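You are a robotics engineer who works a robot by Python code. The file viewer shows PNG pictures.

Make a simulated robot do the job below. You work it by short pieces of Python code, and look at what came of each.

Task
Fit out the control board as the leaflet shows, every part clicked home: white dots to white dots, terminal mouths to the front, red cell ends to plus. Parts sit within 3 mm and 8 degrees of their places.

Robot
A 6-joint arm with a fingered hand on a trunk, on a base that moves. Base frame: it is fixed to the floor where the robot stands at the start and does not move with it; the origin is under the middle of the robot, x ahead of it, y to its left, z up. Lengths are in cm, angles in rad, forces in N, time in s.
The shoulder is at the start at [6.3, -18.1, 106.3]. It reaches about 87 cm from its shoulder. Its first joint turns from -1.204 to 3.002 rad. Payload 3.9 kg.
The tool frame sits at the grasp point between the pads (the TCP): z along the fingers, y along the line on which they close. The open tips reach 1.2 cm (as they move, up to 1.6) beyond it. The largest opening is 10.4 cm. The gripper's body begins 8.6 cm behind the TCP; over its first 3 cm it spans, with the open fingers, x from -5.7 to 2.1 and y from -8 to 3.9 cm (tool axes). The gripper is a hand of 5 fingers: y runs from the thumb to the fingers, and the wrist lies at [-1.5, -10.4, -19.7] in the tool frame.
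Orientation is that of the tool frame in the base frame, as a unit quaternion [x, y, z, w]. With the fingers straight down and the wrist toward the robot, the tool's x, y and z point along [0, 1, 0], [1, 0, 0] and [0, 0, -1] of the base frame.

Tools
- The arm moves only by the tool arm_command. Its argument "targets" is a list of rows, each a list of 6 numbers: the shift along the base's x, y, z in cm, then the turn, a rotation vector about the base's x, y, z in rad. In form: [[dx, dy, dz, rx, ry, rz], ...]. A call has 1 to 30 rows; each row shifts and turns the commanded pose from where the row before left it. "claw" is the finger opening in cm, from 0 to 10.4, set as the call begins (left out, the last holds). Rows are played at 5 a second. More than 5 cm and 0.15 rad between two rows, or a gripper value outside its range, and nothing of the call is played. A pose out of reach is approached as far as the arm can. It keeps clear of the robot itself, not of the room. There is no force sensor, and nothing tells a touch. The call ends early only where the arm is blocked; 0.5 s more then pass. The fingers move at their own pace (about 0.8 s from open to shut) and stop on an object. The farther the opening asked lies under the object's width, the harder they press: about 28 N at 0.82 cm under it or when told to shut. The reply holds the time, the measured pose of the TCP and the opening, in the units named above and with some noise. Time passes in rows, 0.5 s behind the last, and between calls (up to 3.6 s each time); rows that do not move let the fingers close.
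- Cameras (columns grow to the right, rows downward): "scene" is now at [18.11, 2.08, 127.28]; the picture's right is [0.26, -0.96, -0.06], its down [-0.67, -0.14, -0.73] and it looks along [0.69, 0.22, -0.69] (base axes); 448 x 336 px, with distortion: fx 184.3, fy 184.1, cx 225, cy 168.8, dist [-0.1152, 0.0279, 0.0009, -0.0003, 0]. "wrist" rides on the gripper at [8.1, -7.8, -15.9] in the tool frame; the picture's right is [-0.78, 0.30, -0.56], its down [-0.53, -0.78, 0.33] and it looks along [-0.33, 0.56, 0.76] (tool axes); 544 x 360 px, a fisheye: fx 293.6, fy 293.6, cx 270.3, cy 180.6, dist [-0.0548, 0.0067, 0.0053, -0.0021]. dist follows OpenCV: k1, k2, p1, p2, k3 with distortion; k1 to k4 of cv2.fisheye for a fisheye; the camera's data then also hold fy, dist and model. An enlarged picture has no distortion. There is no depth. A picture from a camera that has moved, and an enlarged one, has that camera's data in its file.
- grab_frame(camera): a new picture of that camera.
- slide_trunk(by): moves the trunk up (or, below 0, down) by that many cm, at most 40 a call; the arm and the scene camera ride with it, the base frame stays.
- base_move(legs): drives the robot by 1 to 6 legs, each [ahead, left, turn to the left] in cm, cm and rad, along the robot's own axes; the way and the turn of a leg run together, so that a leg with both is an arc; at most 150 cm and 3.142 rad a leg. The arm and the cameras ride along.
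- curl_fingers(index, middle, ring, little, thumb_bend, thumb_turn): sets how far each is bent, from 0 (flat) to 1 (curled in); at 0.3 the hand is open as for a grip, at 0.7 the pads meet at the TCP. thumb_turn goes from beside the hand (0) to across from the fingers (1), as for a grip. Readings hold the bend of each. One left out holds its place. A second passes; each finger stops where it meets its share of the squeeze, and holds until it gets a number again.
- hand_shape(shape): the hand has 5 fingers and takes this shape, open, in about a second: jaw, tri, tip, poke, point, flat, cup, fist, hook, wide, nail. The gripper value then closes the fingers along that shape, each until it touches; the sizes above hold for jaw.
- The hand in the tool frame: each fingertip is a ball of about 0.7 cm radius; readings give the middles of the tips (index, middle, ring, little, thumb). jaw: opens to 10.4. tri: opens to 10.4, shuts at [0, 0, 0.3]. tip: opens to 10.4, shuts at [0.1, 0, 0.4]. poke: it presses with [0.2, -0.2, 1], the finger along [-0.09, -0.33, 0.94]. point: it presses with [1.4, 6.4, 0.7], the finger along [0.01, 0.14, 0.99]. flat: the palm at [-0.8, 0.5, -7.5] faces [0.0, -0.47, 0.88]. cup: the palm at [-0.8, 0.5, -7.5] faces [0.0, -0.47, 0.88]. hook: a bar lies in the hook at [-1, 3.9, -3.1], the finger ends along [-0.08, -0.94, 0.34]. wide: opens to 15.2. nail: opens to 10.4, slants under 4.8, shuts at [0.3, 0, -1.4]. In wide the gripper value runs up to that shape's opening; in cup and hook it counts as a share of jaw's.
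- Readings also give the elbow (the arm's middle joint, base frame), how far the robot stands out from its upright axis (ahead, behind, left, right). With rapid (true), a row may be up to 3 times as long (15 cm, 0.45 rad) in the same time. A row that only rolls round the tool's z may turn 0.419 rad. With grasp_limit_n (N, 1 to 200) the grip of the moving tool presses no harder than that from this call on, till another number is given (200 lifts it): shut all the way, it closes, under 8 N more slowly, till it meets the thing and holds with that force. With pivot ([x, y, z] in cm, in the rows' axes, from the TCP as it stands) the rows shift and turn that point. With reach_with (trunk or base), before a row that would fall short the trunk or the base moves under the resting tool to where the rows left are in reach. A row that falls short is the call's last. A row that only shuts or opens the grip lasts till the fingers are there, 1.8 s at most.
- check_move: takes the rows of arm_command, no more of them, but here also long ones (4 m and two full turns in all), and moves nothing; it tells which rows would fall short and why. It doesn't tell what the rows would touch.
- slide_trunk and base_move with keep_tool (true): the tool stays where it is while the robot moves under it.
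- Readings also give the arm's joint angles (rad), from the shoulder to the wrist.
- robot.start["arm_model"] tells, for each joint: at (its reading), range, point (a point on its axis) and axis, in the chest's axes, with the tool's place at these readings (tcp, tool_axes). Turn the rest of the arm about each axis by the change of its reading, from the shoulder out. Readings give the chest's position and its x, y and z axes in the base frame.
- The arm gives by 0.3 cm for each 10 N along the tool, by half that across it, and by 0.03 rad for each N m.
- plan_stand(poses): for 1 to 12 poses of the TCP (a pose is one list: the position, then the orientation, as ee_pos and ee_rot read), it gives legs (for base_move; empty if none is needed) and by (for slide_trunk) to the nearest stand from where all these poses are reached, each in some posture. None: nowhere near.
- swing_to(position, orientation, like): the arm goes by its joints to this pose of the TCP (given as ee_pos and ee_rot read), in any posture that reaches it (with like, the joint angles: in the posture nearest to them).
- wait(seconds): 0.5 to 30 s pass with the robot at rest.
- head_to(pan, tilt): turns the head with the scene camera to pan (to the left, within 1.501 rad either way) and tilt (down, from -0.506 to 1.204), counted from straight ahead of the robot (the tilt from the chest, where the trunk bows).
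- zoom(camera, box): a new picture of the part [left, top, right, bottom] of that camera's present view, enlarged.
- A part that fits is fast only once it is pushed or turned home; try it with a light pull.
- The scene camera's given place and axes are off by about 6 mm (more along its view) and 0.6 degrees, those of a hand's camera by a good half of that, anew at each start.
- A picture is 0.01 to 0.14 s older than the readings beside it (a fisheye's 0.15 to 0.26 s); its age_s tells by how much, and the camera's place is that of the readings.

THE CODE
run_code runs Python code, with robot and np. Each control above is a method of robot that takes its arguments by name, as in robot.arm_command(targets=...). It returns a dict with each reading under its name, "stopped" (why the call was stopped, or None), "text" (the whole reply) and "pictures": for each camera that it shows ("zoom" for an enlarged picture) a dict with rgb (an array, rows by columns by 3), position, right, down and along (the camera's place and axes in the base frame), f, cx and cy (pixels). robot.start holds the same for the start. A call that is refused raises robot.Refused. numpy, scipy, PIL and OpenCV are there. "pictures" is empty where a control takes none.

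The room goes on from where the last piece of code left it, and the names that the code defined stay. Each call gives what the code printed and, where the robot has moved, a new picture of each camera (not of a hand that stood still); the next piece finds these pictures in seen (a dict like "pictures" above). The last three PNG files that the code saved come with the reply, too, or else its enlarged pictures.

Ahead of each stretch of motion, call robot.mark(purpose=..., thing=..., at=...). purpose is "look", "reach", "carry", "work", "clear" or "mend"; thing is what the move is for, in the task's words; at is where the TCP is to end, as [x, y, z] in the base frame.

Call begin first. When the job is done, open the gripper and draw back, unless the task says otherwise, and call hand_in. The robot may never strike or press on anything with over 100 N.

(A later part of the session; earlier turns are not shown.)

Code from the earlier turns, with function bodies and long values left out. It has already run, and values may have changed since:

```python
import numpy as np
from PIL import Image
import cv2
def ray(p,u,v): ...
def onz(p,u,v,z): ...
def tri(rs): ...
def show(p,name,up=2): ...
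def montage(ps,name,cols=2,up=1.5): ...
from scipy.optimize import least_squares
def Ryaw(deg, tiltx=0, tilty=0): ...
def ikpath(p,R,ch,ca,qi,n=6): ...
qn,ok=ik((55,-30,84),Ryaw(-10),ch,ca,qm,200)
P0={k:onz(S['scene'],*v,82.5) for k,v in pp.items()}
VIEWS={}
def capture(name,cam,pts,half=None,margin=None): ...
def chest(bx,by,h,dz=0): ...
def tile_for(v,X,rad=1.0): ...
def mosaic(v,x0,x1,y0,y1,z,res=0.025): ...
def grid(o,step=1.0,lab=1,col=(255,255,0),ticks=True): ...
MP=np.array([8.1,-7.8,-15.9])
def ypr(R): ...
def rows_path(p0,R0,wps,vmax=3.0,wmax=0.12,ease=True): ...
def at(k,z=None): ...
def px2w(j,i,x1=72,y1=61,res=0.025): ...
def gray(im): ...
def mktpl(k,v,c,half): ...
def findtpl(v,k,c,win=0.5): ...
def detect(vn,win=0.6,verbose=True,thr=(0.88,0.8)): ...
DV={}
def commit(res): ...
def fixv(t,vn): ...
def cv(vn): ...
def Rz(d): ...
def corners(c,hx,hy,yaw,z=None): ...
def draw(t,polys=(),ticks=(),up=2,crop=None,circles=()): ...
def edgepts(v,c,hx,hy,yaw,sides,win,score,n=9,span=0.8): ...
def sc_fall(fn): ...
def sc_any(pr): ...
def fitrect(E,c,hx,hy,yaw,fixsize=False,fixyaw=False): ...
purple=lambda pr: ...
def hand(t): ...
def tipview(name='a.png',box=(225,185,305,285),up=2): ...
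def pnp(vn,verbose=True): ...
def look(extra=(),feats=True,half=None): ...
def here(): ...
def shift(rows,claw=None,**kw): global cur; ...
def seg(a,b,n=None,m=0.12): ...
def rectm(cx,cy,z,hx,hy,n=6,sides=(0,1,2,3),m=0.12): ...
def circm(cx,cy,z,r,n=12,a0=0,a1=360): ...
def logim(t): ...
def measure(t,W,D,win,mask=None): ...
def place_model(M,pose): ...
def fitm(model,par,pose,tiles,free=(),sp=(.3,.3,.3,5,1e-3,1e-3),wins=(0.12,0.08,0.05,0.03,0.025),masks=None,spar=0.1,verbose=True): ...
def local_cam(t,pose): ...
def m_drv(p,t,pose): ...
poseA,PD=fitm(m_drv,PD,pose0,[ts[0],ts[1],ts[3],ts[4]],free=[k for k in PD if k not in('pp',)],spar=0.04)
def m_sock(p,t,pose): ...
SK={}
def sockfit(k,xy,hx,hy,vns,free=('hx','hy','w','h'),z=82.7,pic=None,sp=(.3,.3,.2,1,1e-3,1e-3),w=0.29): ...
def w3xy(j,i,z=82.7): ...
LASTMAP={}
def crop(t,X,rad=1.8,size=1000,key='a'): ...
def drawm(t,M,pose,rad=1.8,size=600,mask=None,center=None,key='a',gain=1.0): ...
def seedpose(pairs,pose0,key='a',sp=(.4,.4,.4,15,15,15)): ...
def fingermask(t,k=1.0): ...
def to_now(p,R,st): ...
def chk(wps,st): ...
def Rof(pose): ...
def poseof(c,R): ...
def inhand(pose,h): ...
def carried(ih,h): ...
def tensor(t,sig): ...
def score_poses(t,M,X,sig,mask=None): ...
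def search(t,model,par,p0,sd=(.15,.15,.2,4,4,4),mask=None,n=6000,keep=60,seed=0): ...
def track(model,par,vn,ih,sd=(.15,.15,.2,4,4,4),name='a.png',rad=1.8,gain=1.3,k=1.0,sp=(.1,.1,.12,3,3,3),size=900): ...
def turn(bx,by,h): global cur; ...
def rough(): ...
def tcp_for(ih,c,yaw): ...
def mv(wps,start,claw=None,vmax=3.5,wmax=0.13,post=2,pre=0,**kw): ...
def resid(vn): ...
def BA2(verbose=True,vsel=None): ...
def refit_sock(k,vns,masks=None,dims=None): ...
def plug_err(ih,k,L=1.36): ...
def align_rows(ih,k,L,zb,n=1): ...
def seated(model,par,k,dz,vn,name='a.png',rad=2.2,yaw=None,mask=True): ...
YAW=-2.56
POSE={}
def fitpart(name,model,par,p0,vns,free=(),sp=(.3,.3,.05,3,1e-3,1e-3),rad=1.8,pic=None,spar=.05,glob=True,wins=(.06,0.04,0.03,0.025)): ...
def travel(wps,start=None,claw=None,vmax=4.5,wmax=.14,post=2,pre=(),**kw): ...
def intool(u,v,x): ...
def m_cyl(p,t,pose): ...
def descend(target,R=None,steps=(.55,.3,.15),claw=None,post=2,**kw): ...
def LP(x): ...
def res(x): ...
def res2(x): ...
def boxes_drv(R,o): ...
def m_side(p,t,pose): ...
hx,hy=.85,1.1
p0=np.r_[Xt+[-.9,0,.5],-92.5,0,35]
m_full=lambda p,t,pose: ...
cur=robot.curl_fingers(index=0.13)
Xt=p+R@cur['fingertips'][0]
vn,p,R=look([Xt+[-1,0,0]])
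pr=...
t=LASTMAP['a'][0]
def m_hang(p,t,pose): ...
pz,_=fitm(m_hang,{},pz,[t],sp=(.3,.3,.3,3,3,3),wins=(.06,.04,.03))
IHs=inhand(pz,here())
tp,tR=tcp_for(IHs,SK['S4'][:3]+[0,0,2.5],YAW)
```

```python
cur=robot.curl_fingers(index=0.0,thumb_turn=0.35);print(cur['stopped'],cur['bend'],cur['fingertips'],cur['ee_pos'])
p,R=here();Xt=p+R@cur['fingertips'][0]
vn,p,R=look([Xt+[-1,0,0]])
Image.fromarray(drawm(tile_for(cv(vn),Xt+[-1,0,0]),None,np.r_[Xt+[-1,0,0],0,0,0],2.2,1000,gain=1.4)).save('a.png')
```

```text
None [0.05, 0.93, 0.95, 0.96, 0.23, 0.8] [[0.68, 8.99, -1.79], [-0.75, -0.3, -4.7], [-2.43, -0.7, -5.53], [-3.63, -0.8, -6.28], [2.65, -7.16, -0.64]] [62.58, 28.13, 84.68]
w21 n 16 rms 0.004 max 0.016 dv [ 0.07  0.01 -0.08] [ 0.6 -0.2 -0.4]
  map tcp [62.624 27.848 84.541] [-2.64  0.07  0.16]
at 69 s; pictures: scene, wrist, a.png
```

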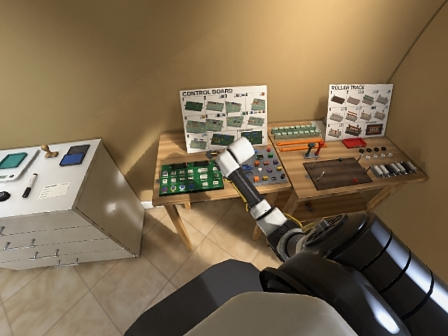

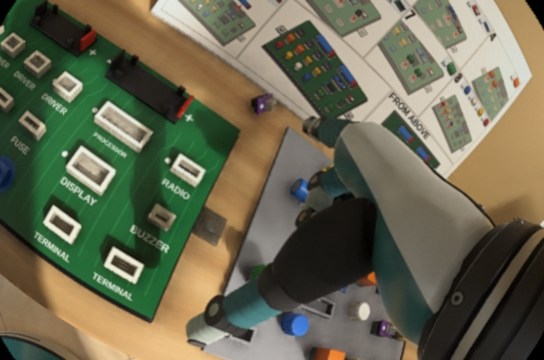

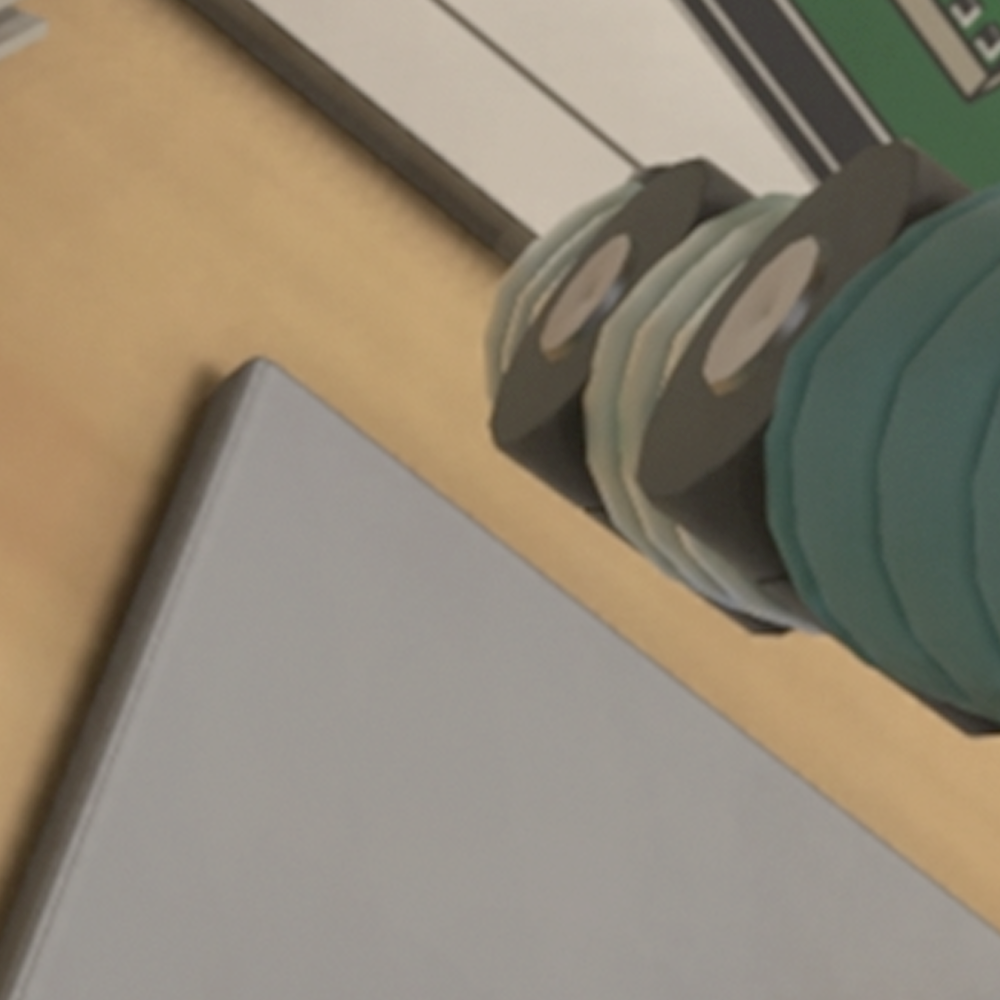

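```python
g=robot.grab_frame(camera='wrist')['pictures']['wrist'];Xd=onz(fixv(g,vn),263,104,81.2);print(Xd)
t=fixv(robot.zoom(camera='wrist',box=[235,75,293,133])['pictures']['zoom'],vn)
Image.fromarray(drawm(t,None,np.r_[Xd+[0,0,.2],0,0,0],2.2,1000,gain=1.4)).save('a.png')
capture('s8','scene',[Xd],half=15);capture('s8','scene',[SK[k][:3] for k in('S3','F1','proc','T2','radio')]+[P0['drvD'],P0['term2']],half=20);DV['s8']=DV['s7'].copy();detect('s8',.5,False);pnp('s8')
show(VIEWS['s8']['tiles'][0],'b.png',2)
Image.fromarray(grid(mosaic(cv('w3'),66,84,22,44,80.6,0.025))).save('c.png')
```

```text
[76.14186353 30.5295365  81.2       ]
s8 n 26 rms 0.008 max 0.025 dv [ 0.02 -0.01  0.  ] [-0.2  0.   0.9]
at 69 s; pictures: a.png, b.png, c.png
```

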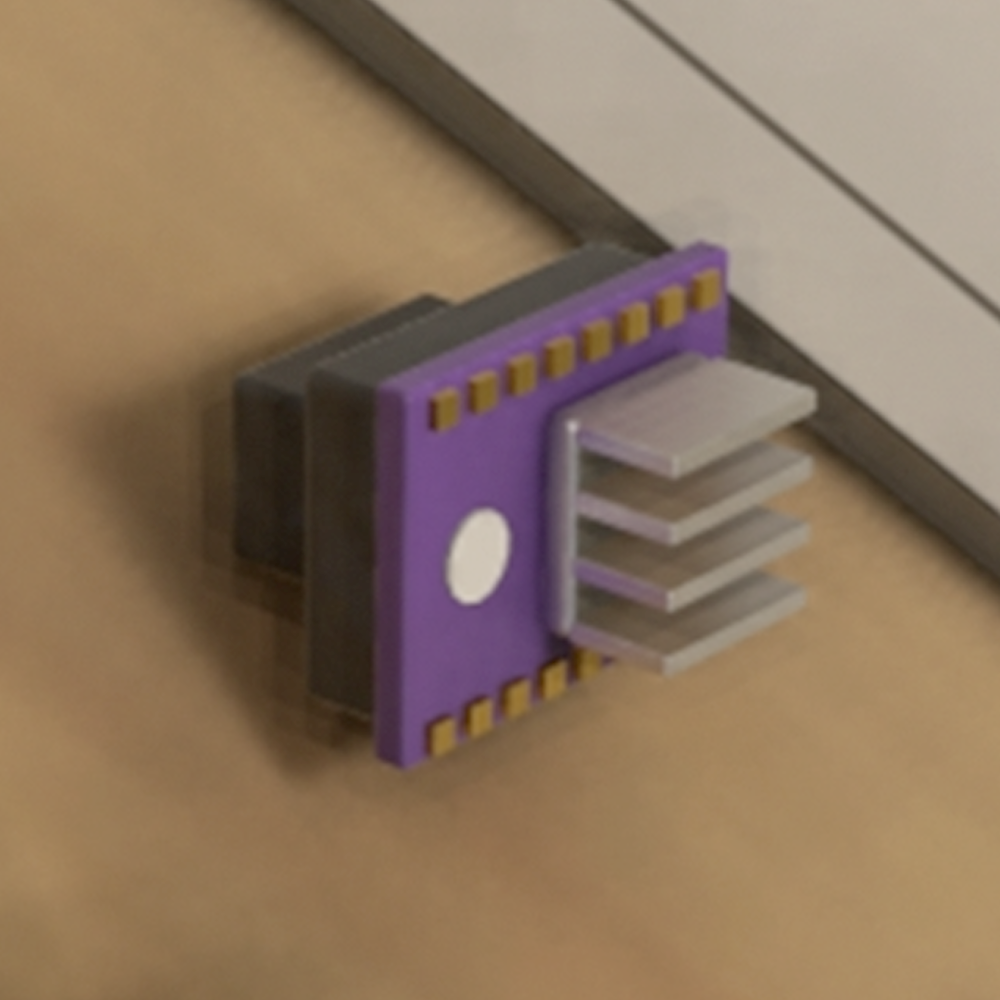

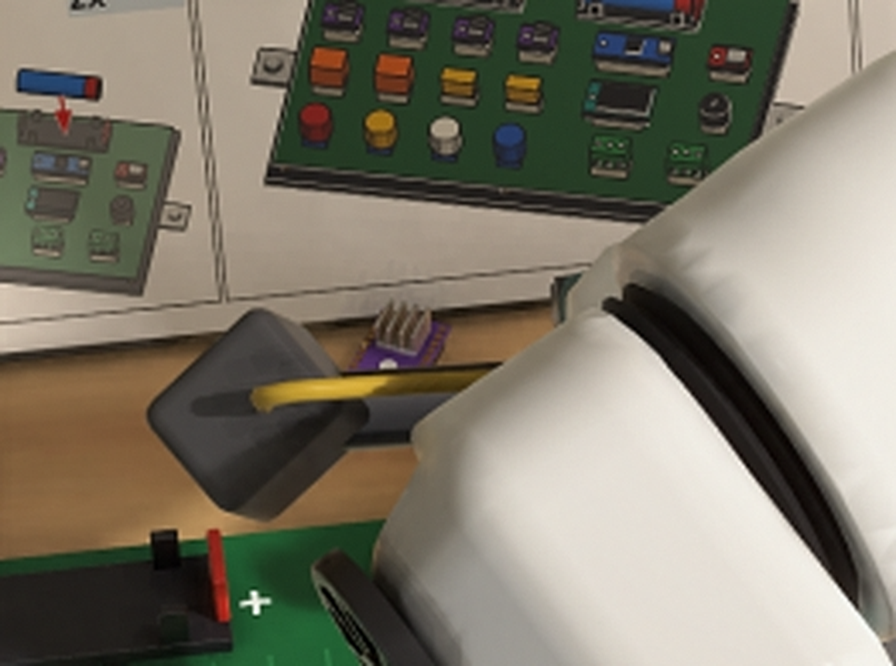

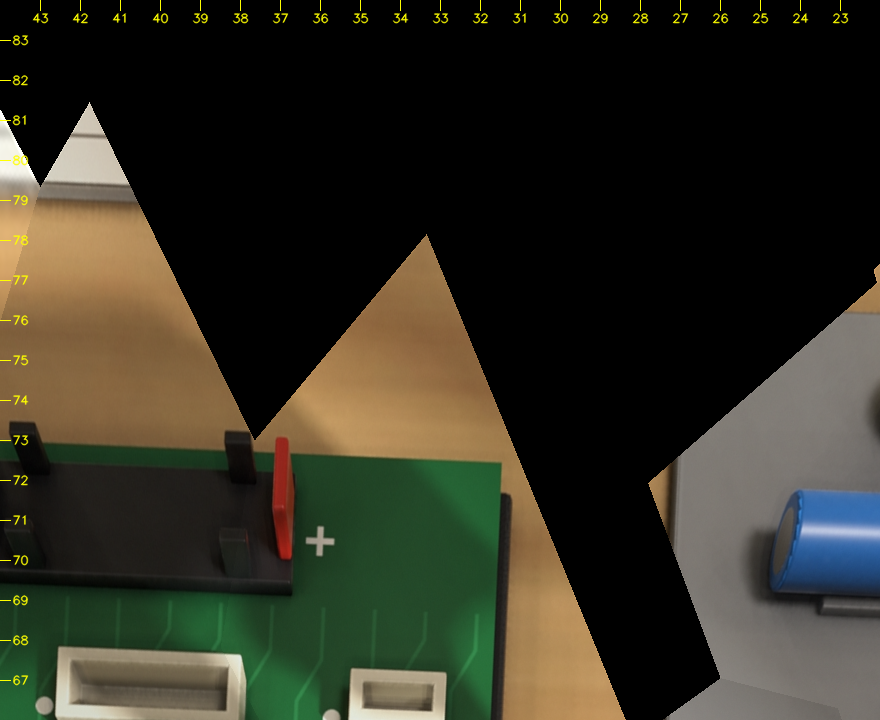

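```python
pr=[((hx,hy,0),(408,392)),((-hx,hy,0),(402,768)),((hx,-hy,0),(727,250)),((0,.638,.036),(478,557)),((.728,.889,.057),(446,410)),((.728,-.889,.057),(708,290)),((-.728,.889,.057),(443,737)),((.5,.19,.72),(678,457)),((.5,-.81,.72),(817,393)),((-.5,.19,.72),(668,672)),((-.5,-.81,.72),(803,605)),((.75,1,-.68),(311,372)),((-.75,1,-.68),(309,692)),((.41,.65,-1.36),(235,378)),((-.41,.65,-1.36),(236,555))]
pz=seedpose(pr,np.r_[Xd+[0,0,.5],60,10,0],sp=(.6,.6,.6,40,40,40));t=LASTMAP['a'][0]
def m_drv2(p,t,pose):
    c=Rof(pose).T@(t['position']-pose[:3]);sx=0 if c[0]>0 else 2;sy=3 if c[1]>0 else 1
    o=rectm(0,0,0,p['hx'],p['hy'],7,((sx+2)%4,(sy+2)%4))+rectm(0,0,-p['th'],p['hx'],p['hy'],7,(sx,sy))+circm(0,p['dy'],p['dz'],0.2,12)
    o+=rectm(0,0,-.68,.75,1.,4,(sx,sy))
    for s in(-1,1):
        for k in range(8):
            if s*c[0]<0 and k>3:continue
            o+=rectm(s*p['px'],(3.5-k)*p['pp'],p['pz'],p['ps'],p['ps'],1)
    for k in range(4): o+=rectm((k-1.5)*p['fp'],p['fy'],p['fz'],p['ft'],p['fl'],4,(0,2))+rectm((k-1.5)*p['fp'],p['fy'],p['fz'],p['ft'],p['fl'],1,((sy+2)%4,))
    return o
ts_=cv('s8')['tiles'][0]
pz,_=fitm(m_drv2,PD,pz,[t,ts_],sp=(.3,.3,.3,3,3,3),wins=(.06,.04,.03))
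for b in boxes_drv(Rof(pz),pz[:3])[3::1]:print(b.round(2).tolist())
montage([drawm(x_,m_drv2(PD,x_,pz),pz,2.2,650,gain=1.3,key='b') for x_ in(t,ts_)],'a.png',2,1);POSE['drvB']=pz;print(Rof(pz).round(2))
Lf=[onz(t,*(np.linalg.solve(LASTMAP['a'][1][:,:2],np.array(u)-LASTMAP['a'][1][:,2])),80.6) for u in((290,0),(575,240),(990,600))];print(np.round(Lf,2))
```

```text
seed [ 76.17  30.28  81.37  61.75  42.41 -24.03] rms px 3.4
pose [75.716 30.411 81.78 ] [ 61.8  42.4 -23.9] sd [0.031 0.009 0.029] [0.2 0.2 0.2] {} used 189/264 inl 0.81
[[75.13, 31.43, 82.22], [76.88, 30.48, 82.25], [76.42, 29.6, 81.13], [74.67, 30.56, 81.1]]
[[75.32, 31.77, 81.88], [77.07, 30.82, 81.91], [76.62, 29.94, 80.78], [74.86, 30.9, 80.75]]
[[75.13, 31.43, 82.22], [76.88, 30.48, 82.25], [77.07, 30.82, 81.91], [75.32, 31.77, 81.88]]
[[75.52, 31.41, 81.63], [76.66, 30.78, 81.65], [76.41, 30.3, 81.03], [75.27, 30.93, 81.01]]
[[75.77, 31.85, 81.18], [76.91, 31.23, 81.2], [76.66, 30.75, 80.58], [75.52, 31.37, 80.56]]
[[75.52, 31.41, 81.63], [76.66, 30.78, 81.65], [76.91, 31.23, 81.2], [75.77, 31.85, 81.18]]
[[ 0.31 -0.88 -0.37]
 [ 0.59  0.48 -0.65]
 [ 0.75 -0.02  0.66]]
[[78.63 32.18 80.6 ]
 [78.51 30.5  80.6 ]
 [78.26 27.91 80.6 ]]
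at 69 s; pictures: a.png
```

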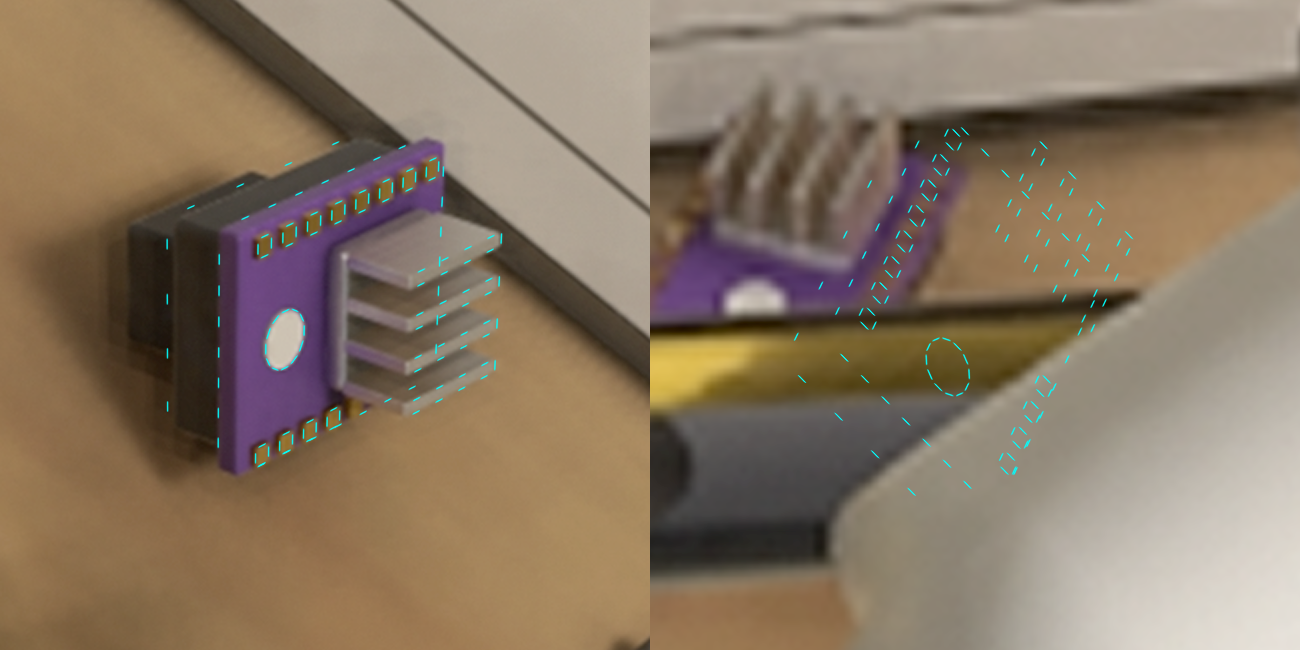

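```python
cur=robot.wait(seconds=1.0);print(cur['time_s'],cur['bend'],cur['fingertips'])
vn,p,R=look([Xd])
t=fixv(robot.zoom(camera='wrist',box=[228,70,292,134])['pictures']['zoom'],vn)
Image.fromarray(drawm(t,None,np.r_[Xd+[0,.3,.4],0,0,0],2.2,1000,gain=1.4)).save('a.png')
VIEWS['s8']['tiles'][0]=robot.zoom(camera='scene',box=VIEWS['s8']['boxes'][0])['pictures']['zoom'];show(VIEWS['s8']['tiles'][0],'b.png',2)
```

```text
69.7 [0.0, 0.93, 0.95, 0.96, 0.1, 0.66] [[1.19, 9.63, -2.36], [-0.75, -0.3, -4.7], [-2.43, -0.7, -5.53], [-3.63, -0.8, -6.28], [5.29, -7.5, -1.8]]
w22 n 17 rms 0.004 max 0.015 dv [ 0.07  0.01 -0.08] [ 0.6 -0.2 -0.5]
  map tcp [62.623 27.848 84.538] [-2.64  0.07  0.16]
at 70 s; pictures: scene, wrist, a.png, b.png
```

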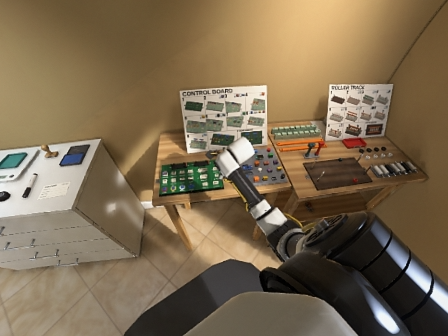

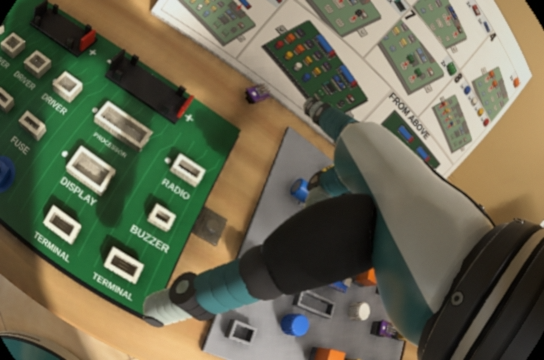

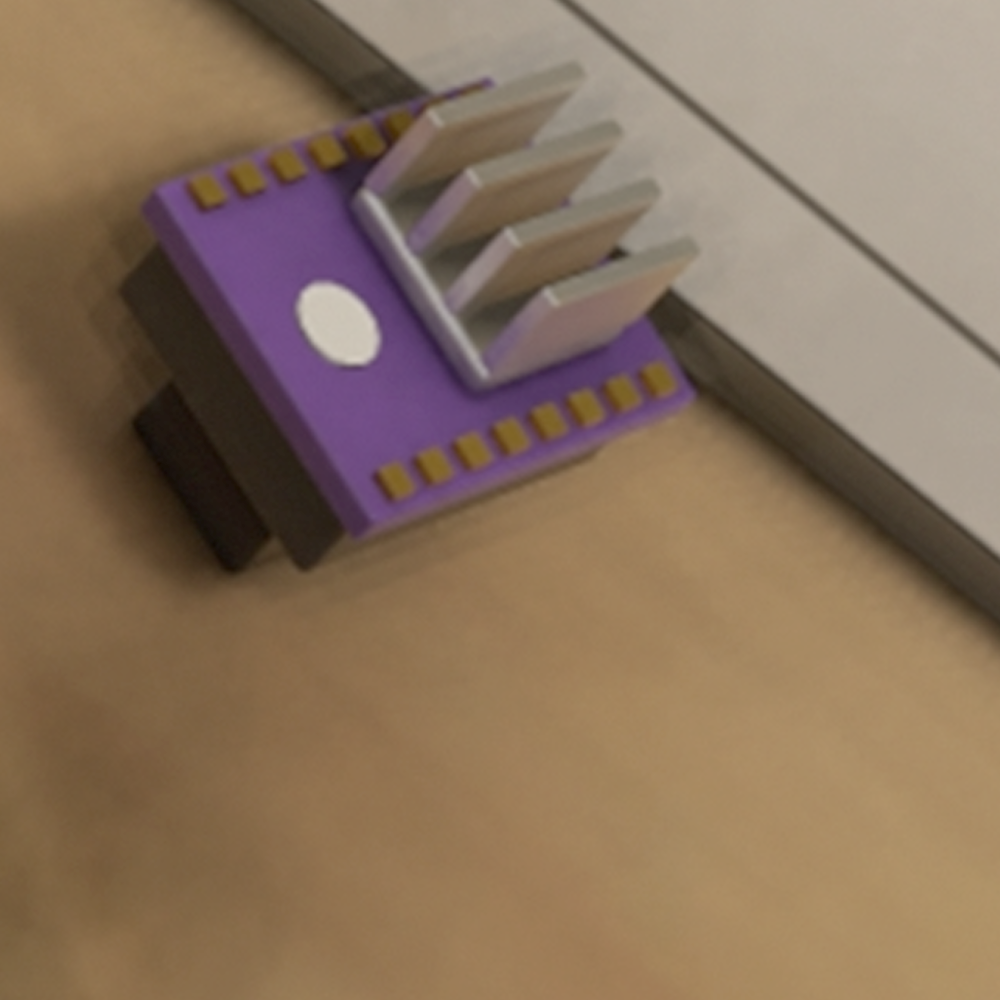

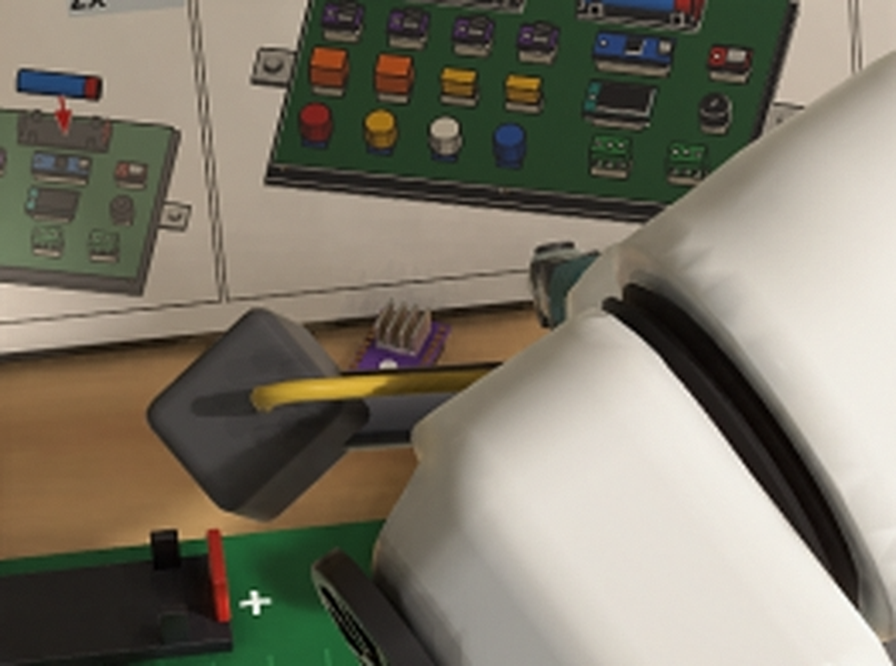

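```python
pr=[((hx,hy,0),(160,185)),((-hx,hy,0),(368,522)),((-hx,-hy,0),(695,392)),((hx,-hy,0),(492,78)),((0,.638,.036),(339,324)),((.728,.889,.057),(207,189)),((-.728,-.889,.057),(659,378)),((-.728,.889,.057),(398,479)),((.5,.19,.72),(433,112)),((.5,-.81,.72),(580,62)),((-.5,.19,.72),(556,303)),((-.5,-.81,.72),(697,251))]
pz=seedpose(pr,np.r_[Xd[:2]+[0,.5],81.95,55,0,0],sp=(.6,.6,.2,40,2,2));t=LASTMAP['a'][0];ts_=cv('s8')['tiles'][0]
pz,_=fitm(m_drv,PD,pz,[t,ts_],sp=(.3,.3,.3,3,1,1),wins=(.08,.06,.04,.03));POSE['drvB']=pz
montage([drawm(x_,m_drv(PD,x_,pz),pz,2.2,650,gain=1.3,key='b') for x_ in(t,ts_)],'a.png',2,1)
# leaflet plane
ta=cv('w3');print(corners(pz[:3],.85,1.1,pz[3]).round(2))
st=(2.05,42.46,24.0)
for y in(pz[3],pz[3]-90,pz[3]-180):
    print(round(y),chk([((68,30,87),Ryaw(y/2)),(pz[:3]+[0,.3,3],Ryaw(y)),(pz[:3]+[0,.3,-.2],Ryaw(y))],st), ikpath(pz[:3],Ryaw(y),*chest(*st),qn,12))
```

```text
seed [ 7.678e+01  3.151e+01  8.155e+01  5.907e+01 -4.000e-02 -2.900e-01] rms px 2.7
pose [76.664 31.541 81.649] [59.3 -0.2 -0.6] sd [0.033 0.008 0.029] [0.2 0.2 0.2] {} used 226/248 inl 0.75
[[76.15 32.83 81.65]
 [78.04 31.71 81.65]
 [77.18 30.25 81.65]
 [75.28 31.37 81.65]]
59  row 2, 3 (row 2: the arm is stretched; short by 0.9 cm and 0.052 rad; the last pose is in reach with the trunk m (array([ 1.0805118 ,  0.37879475,  0.        ,  0.28266715,  0.79623057,
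       -1.05728221, -1.21313039]), np.False_)
-31 ok (array([ 0.84699075,  0.15131971,  0.        ,  0.5569338 , -0.44749584,
       -0.9930764 ,  1.0368146 ]), True)
-121  row 3, 4, 5 (row 3: the arm is stretched; short by 0.9 cm and 0.105 rad; no clear posture reaches the last pose  (array([ 1.04641255,  0.10662194,  0.        ,  0.33491   , -0.33854951,
       -1.70962748,  2.38649627]), np.False_)
at 70 s; pictures: scene, wrist, a.png
```

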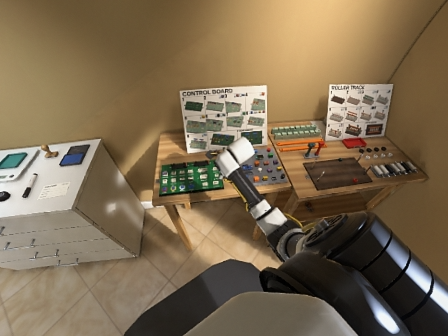

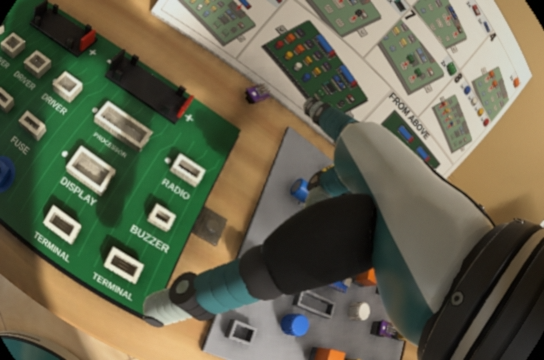

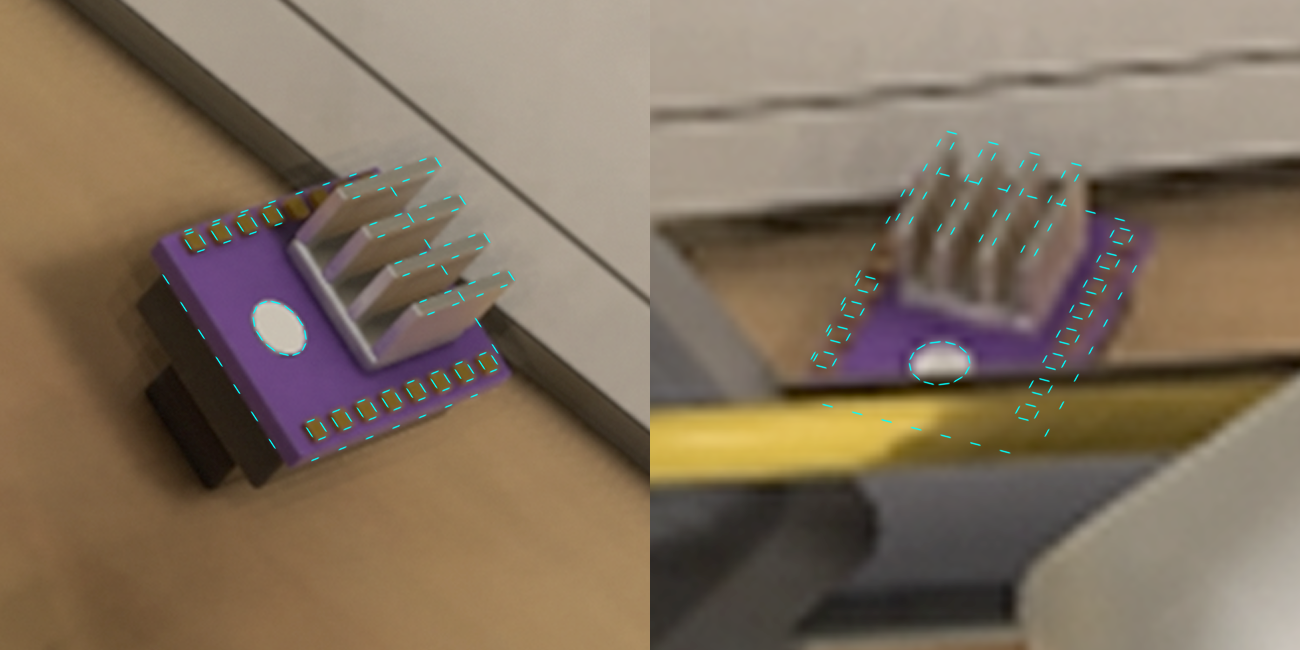

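```python
sift=cv2.SIFT_create(contrastThreshold=0.02)
def feats(t,up=2):
    g=cv2.cvtColor(cv2.resize(np.asarray(t['rgb']).astype(np.uint8),None,fx=up,fy=up,interpolation=cv2.INTER_CUBIC),cv2.COLOR_RGB2GRAY);k,d=sift.detectAndCompute(g,None);return (np.array([x.pt for x in k])+.5)/up-.5,d
LP3=[]
for a,b in(('w22','w2'),('w22','w15'),('w22','w3'),('w3','w2'),('w8','w15'),('w1','w2')):
    ta,tb=cv(a)['full'],cv(b)['full'];(ka,da),(kb,db)=feats(ta),feats(tb)
    for m,n in cv2.BFMatcher().knnMatch(da,db,k=2):
        if m.distance<.75*n.distance:
            X,e=tri([ray(ta,*ka[m.queryIdx]),ray(tb,*kb[m.trainIdx])])
            if max(e)<.04 and 77<X[0]<97 and 3<X[1]<47 and 81<X[2]<108:LP3.append(X)
LP3=np.array(LP3);s=least_squares(lambda c:LP3[:,0]-c[0]-c[1]*(LP3[:,1]-30)-c[2]*(LP3[:,2]-81),[79,.04,.6],loss='cauchy',f_scale=.15);LEAF=s.x;print(len(LP3),LEAF.round(3),np.median(np.abs(s.fun)))
def leafgap(X): X=np.atleast_2d(X);return (LEAF[0]+LEAF[1]*(X[:,1]-30)+LEAF[2]*(X[:,2]-81)-X[:,0])/np.sqrt(1+LEAF[2]**2)
# table height: clamp plate / leaflet foot
tt_=cv('w22')['full']
for z in(80.0,80.3,80.6):
    X=onz(t,*(np.linalg.solve(LASTMAP['a'][1][:,:2],np.array((990,640))-LASTMAP['a'][1][:,2])),z);print(z,X.round(2),leafgap(X).round(2))
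ims=[grid(mosaic(cv(v),52,58,25,33,80.2,0.015),.5) for v in('w1','w3','w4','w8')];montage(ims,'a.png',2,1)
```

```text
750 [7.868e+01 4.300e-02 5.640e-01] 0.12652330680056245
80.0 [78.98 27.83 80.  ] [-0.84]
80.3 [78.64 27.96 80.3 ] [-0.38]
80.6 [78.29 28.08 80.6 ] [0.07]
at 70 s; pictures: a.png
```

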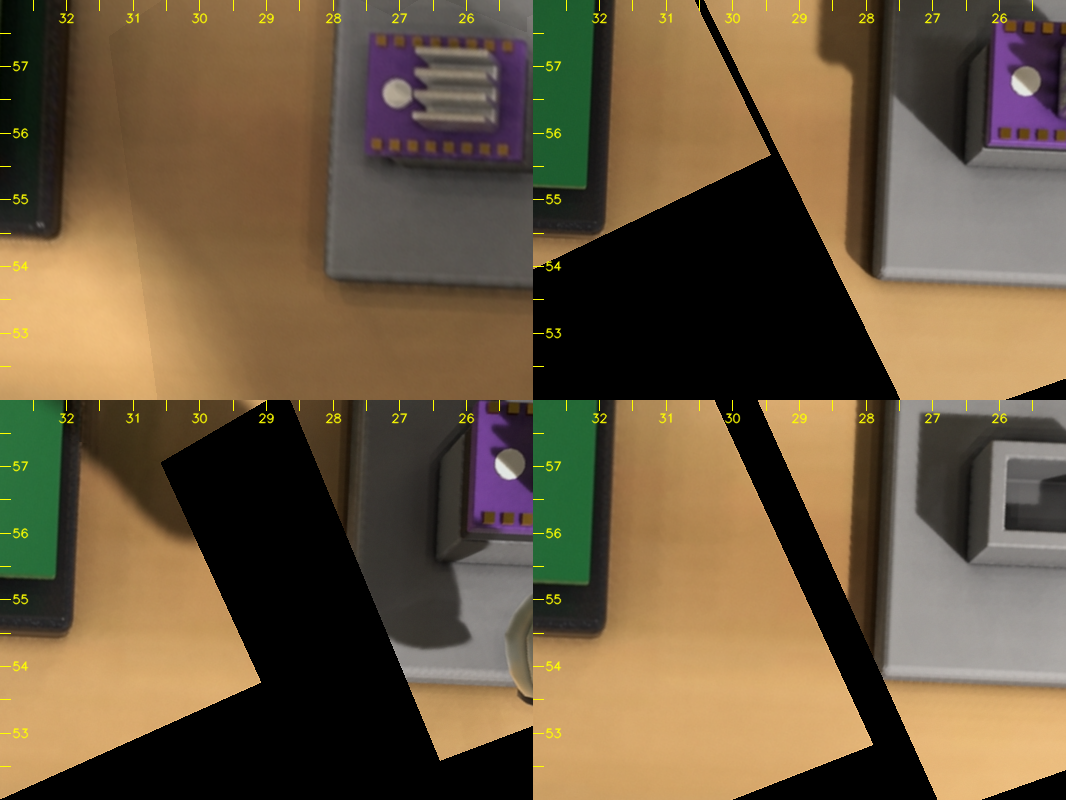

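```python
HPTS=np.array([(-4.6,-.8,-6.3,.9),(-4.6,3.3,-5,.9),(-3,3.8,-4,.9),(-1.2,4.2,-3.4,.9),(-1,.5,-3.4,.8),(-5,3.5,-8.6,1),(-5,3.5,-11.6,1),(.3,3.3,-1.2,.8),(.8,4.8,-3.8,.9),(0,2.1,.35,.7),(0,-2.1,.3,.8),(0,-3,-1.8,1),(-1.5,-5,-12.5,4.5),(-1.5,-10.4,-19.7,5),(8.1,-7.8,-15.9,2.5)])
def leafclear(p,R): return leafgap(p+HPTS[:,:3]@R.T)-HPTS[:,3]
cB=np.array([76.45,31.58,81.83]);yB=59.3
for tl in(-10,-15,-20,-25):
    R_=Ryaw(yB,0,tl);g=leafclear(cB-[0,0,.25],R_)
    print(tl,g.min().round(2),g.argmin(),chk([((69,30,87),Ryaw(yB/2,0,tl/2)),(cB+[-.5,.3,3],R_),(cB+[0,.3,-.3],R_),(cB+[-1,.3,3.5],R_),((66,44,86),Ryaw(YAW,0,tl)),((65.4,45.8,82.3),Ryaw(YAW,0,tl))],st),ikpath(cB,R_,*chest(*st),qn,12)[0].round(2))
```

```text
-10 0.02 1 ok [ 0.89  0.36  0.    0.62  0.71 -1.03 -1.12]
-15 0.48 9 ok [ 0.78  0.35  0.    0.8   0.65 -1.01 -1.06]
-20 0.47 9 ok [ 0.7   0.34  0.    0.92  0.58 -0.96 -1.03]
-25 0.45 9 ok [ 0.64  0.32  0.    1.    0.5  -0.91 -1.01]
at 70 s; pictures: scene, wrist
```

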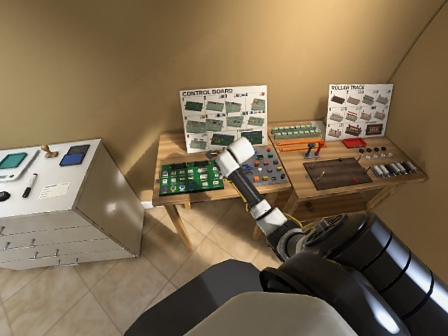

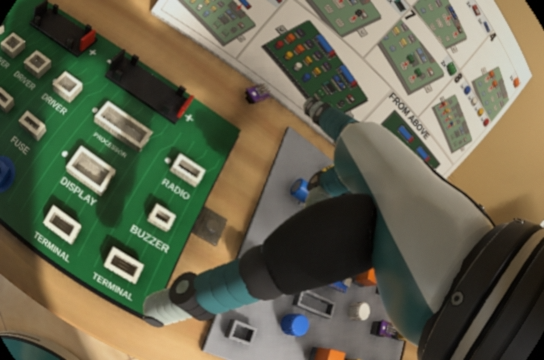

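```python
RB=Ryaw(yB,0,-20)
robot.mark(purpose='mend',thing='fallen driver',at=(cB-[0,0,.25]).tolist())
p,R=here()
travel([(p+[0,0,.8],R,.4),(p+[1,.3,2],Ryaw(3,0,-2)),((72,31,86.5),Ryaw(45,0,-17)),(cB+[0,0,4],RB),(cB+[0,0,2.6],RB)],claw=2.6,vmax=3.5,grasp_limit_n=12)
print(cur['shape'],cur['bend'])
vn,p,R=look([cB]);tB=tile_for(cv(vn),cB)
p1,sc=search(tB,m_drv,PD,np.r_[cB,yB,0,0],(.2,.1,.2,1.5,.3,.3),fingermask(tB));print(p1.round(2),sc)
pz,_=fitm(m_drv,PD,p1,[t,tB],sp=(.3,.3,.3,3,1,1),wins=(.08,.06,.04,.03),masks=[None,fingermask(tB)]);POSE['drvB']=pz
montage([drawm(x_,m_drv(PD,x_,pz),pz,2.2,650,gain=1.3,key='b') for x_ in(t,tB)],'a.png',2,1)
```

```text
t 72.6 ee [76.49, 32.02, 84.52] [ 57.64 -16.74 -10.31] w 2.63 tips [-0.02, 1.88, 0.4] [0.02, -2.15, 0.26]
  q [ 0.7   0.34  0.    1.    0.55 -1.04 -0.98]
tip [0.6, 0.93, 0.95, 0.96, 0.6, 1.0]
w23 n 14 rms 0.004 max 0.018 dv [0.17 0.28 0.1 ] [-1.7 -4.1 -1. ]
  map tcp [76.83  31.605 84.499] [ 57.99 -17.02 -10.5 ]
[ 7.657e+01  3.157e+01  8.172e+01  5.922e+01 -1.000e-02 -6.000e-02] 0.9649564674021756
pose [76.555 31.567 81.739] [59.4  0.1 -0.1] sd [0.008 0.002 0.007] [0.1 0.1 0.1] {} used 238/248 inl 0.84
at 73 s; pictures: scene, wrist, a.png
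```

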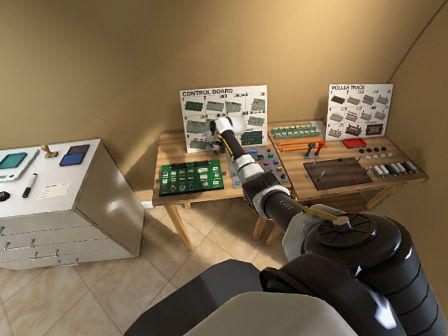

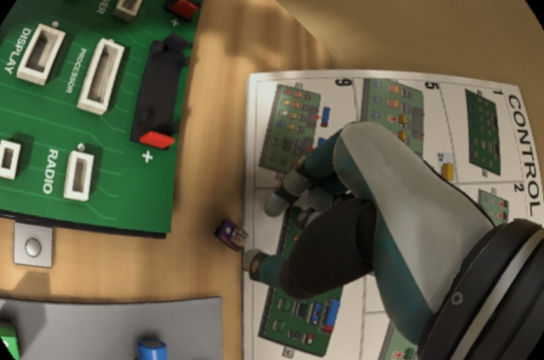

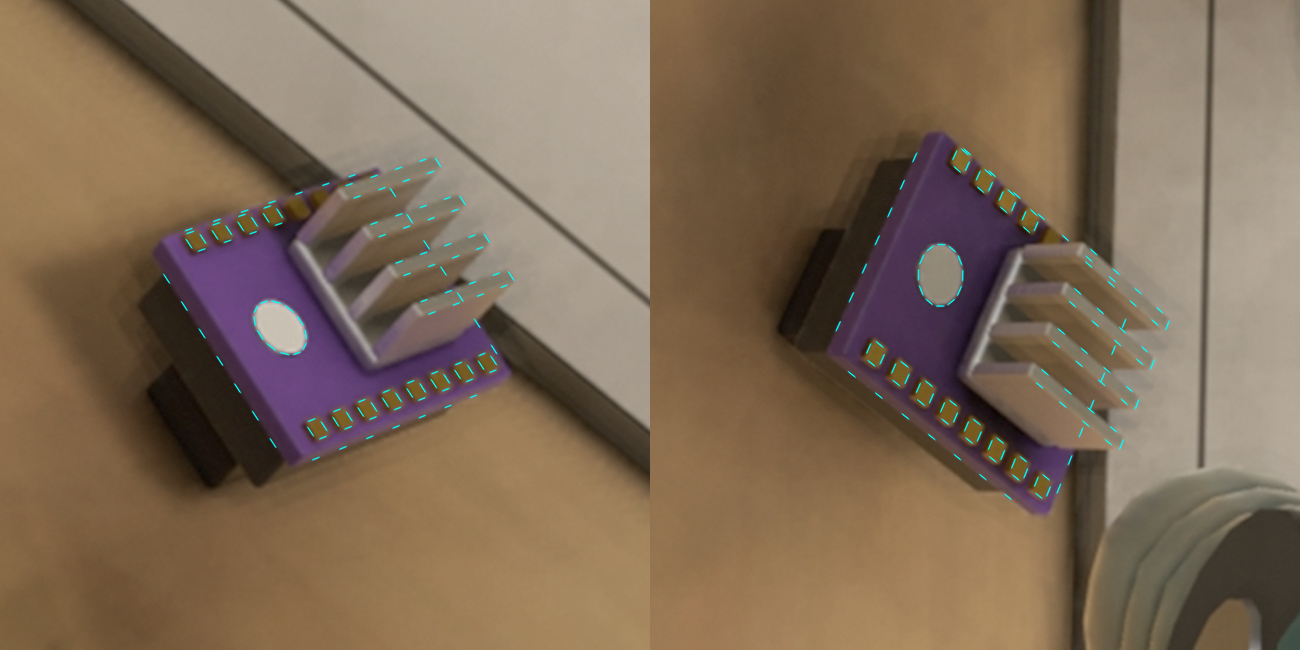

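```python
def grasp_tcp(c,R,dz=0.37,ty=0.1): return np.array(c[:3])-[0,0,dz]-R@[0.05,ty,0.1]
def gaps(c,hw):
    p,R=here();L=R.T@(np.array(c[:3])-p);f=np.array(cur['fingertips'])
    print('  part in tool',L.round(2),'gap index %.2f thumb %.2f'%(f[0,1]-.7-L[1]-hw,L[1]-hw-f[4,1]-.75))
cB=POSE['drvB'][:3];RB=Ryaw(59.4,0,-20);G=grasp_tcp(cB,RB);print(G)
descend(G+[0,0,1.25],RB,(.4,.35,.25),claw=3.0)
vn,p,R=look([cB]);gaps(cB-[0,0,-1.25+.37],.85);print((p-G).round(2))
tipview('a.png',(205,170,315,290));
```

```text
[76.51556277 31.47481296 81.47974102]
t 73.7 ee [76.13, 31.81, 82.76] [ 57.64 -16.74 -10.31] w 3.0 tips [-0.02, 2.08, 0.38] [0.0, -2.33, 0.24]
w24 n 12 rms 0.003 max 0.006 dv [0.12 0.26 0.02] [-1.  -3.1  0.2]
  map tcp [76.455 31.418 82.723] [ 57.88 -17.1  -10.52]
  part in tool [0.03 0.18 0.1 ] gap index 0.35 thumb 0.91
[-0.06 -0.06  1.24]
at 74 s; pictures: scene, wrist, a.png
```

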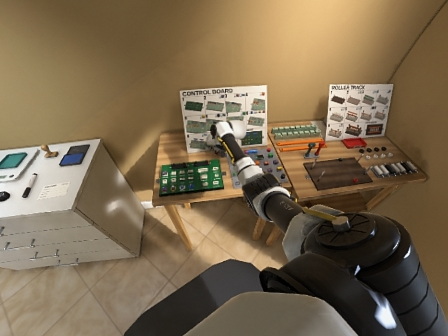

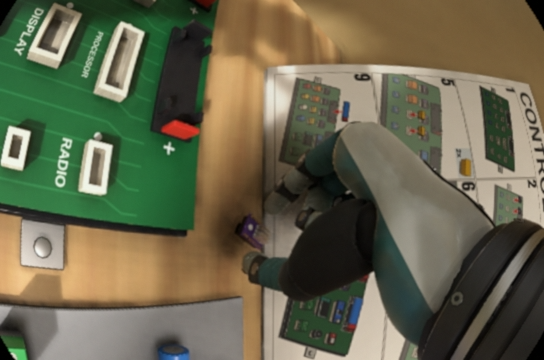

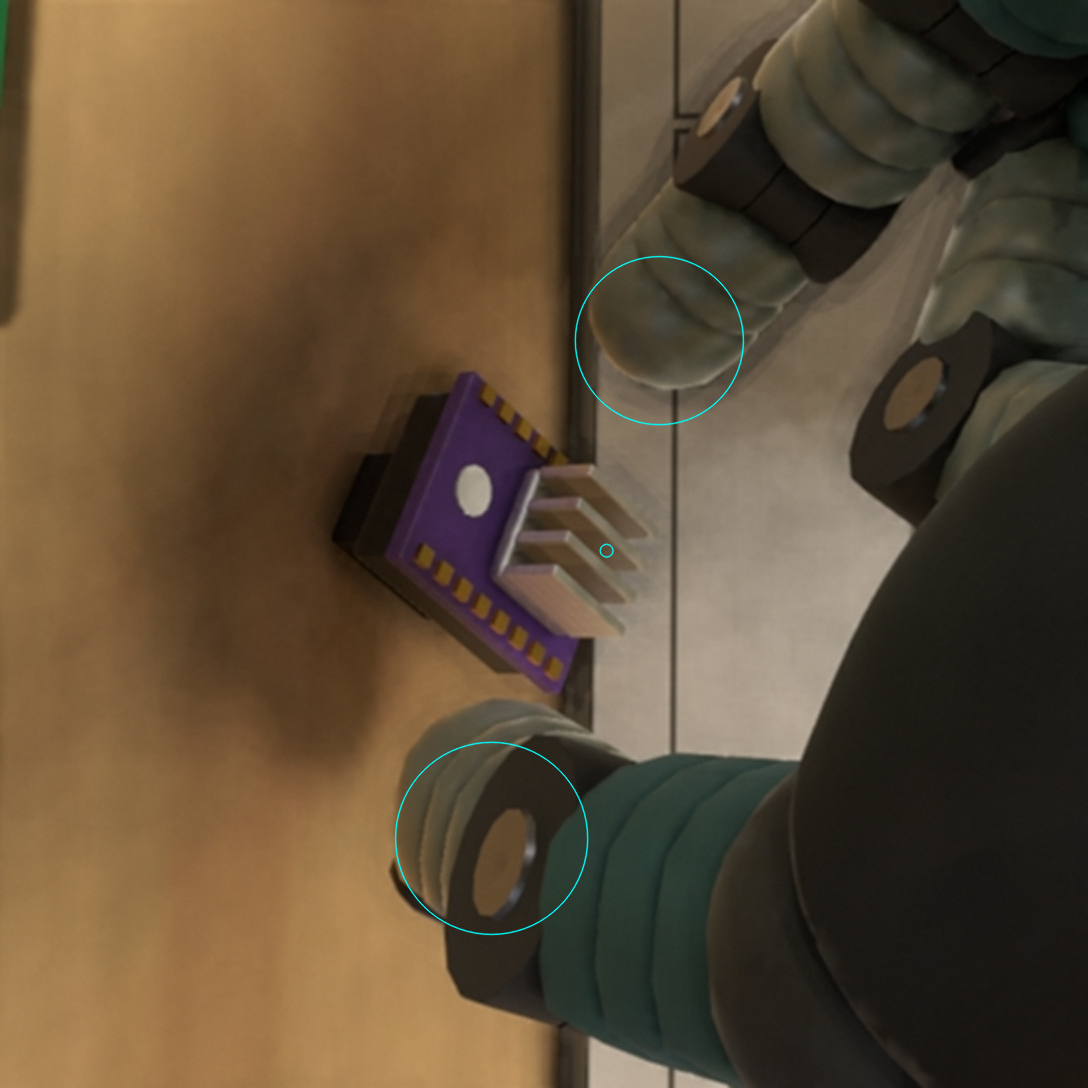

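```python
def still(model,par,pose,vn,rad=1.8):
    t=tile_for(cv(vn),pose[:3],rad);mk=fingermask(t)
    s0=score_poses(t,model(par,t,pose),pose[None],1.5,mk)[0];p1,sc=search(t,model,par,pose,(.06,.06,.01,1.5,1.5,1.5),mk,n=1500)
    print('  still? score %.2f best %.2f shift'%(s0,sc),(p1-pose).round(2));return np.abs(p1-pose)[:2].max()<.08 and np.abs(p1-pose)[3:].max()<3 and sc>.4
G=grasp_tcp(cB,RB,ty=.05)
descend(G,RB,(.35,.35,.3))
vn,p,R=look([cB]);gaps(cB-[0,0,.37],.85);print((p-G).round(2))
if still(m_drv,PD,POSE['drvB'],vn):
    IH=inhand(POSE['drvB'],here())
    shift([[0,0,0]],claw=0,grasp_limit_n=12)
    vn,p,R=look([cB]);pz,IH=track(m_drv,PD,vn,IH,sd=(.15,.15,.25,5,5,5),gain=1.6)
else: tipview('a.png',(205,170,315,290))
```

```text
t 75.0 ee [76.18, 31.96, 81.53] [ 57.25 -16.82 -10.4 ] w 3.0 tips [-0.02, 2.08, 0.38] [0.0, -2.33, 0.24]
w25 n 12 rms 0.003 max 0.006 dv [0.02 0.21 0.05] [-1.5 -0.9 -2.3]
  map tcp [76.52  31.578 81.509] [ 57.57 -17.29 -10.59]
  part in tool [0.02 0.01 0.14] gap index 0.52 thumb 0.74
[-0.02  0.06  0.03]
  still? score 0.77 best 0.92 shift [-0.   -0.    0.    0.23  0.3  -0.58]
t 76.5 ee [76.17, 31.95, 81.52] [ 57.48 -16.85 -10.38] w 1.64 tips [0.25, 1.4, 0.33] [0.0, -1.08, 0.17]
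w26 n 12 rms 0.003 max 0.006 dv [0.03 0.22 0.04] [-1.6 -1.1 -2. ]
  map tcp [76.504 31.551 81.503] [ 57.54 -17.26 -10.59]
  search [76.75 31.78 81.99 58.66 -2.69  2.23] 0.633
pose [76.678 31.775 82.035] [58.8 -2.4  2.5] sd [0.046 0.003 0.033] [0.2 0.2 0.3] {} used 84/124 inl 0.92
  in hand [-0.215  0.282 -0.487] moved [-0.103  0.272 -0.284] [ 3.5  0.9 -0.7]
at 76 s; pictures: scene, wrist, a.png
```

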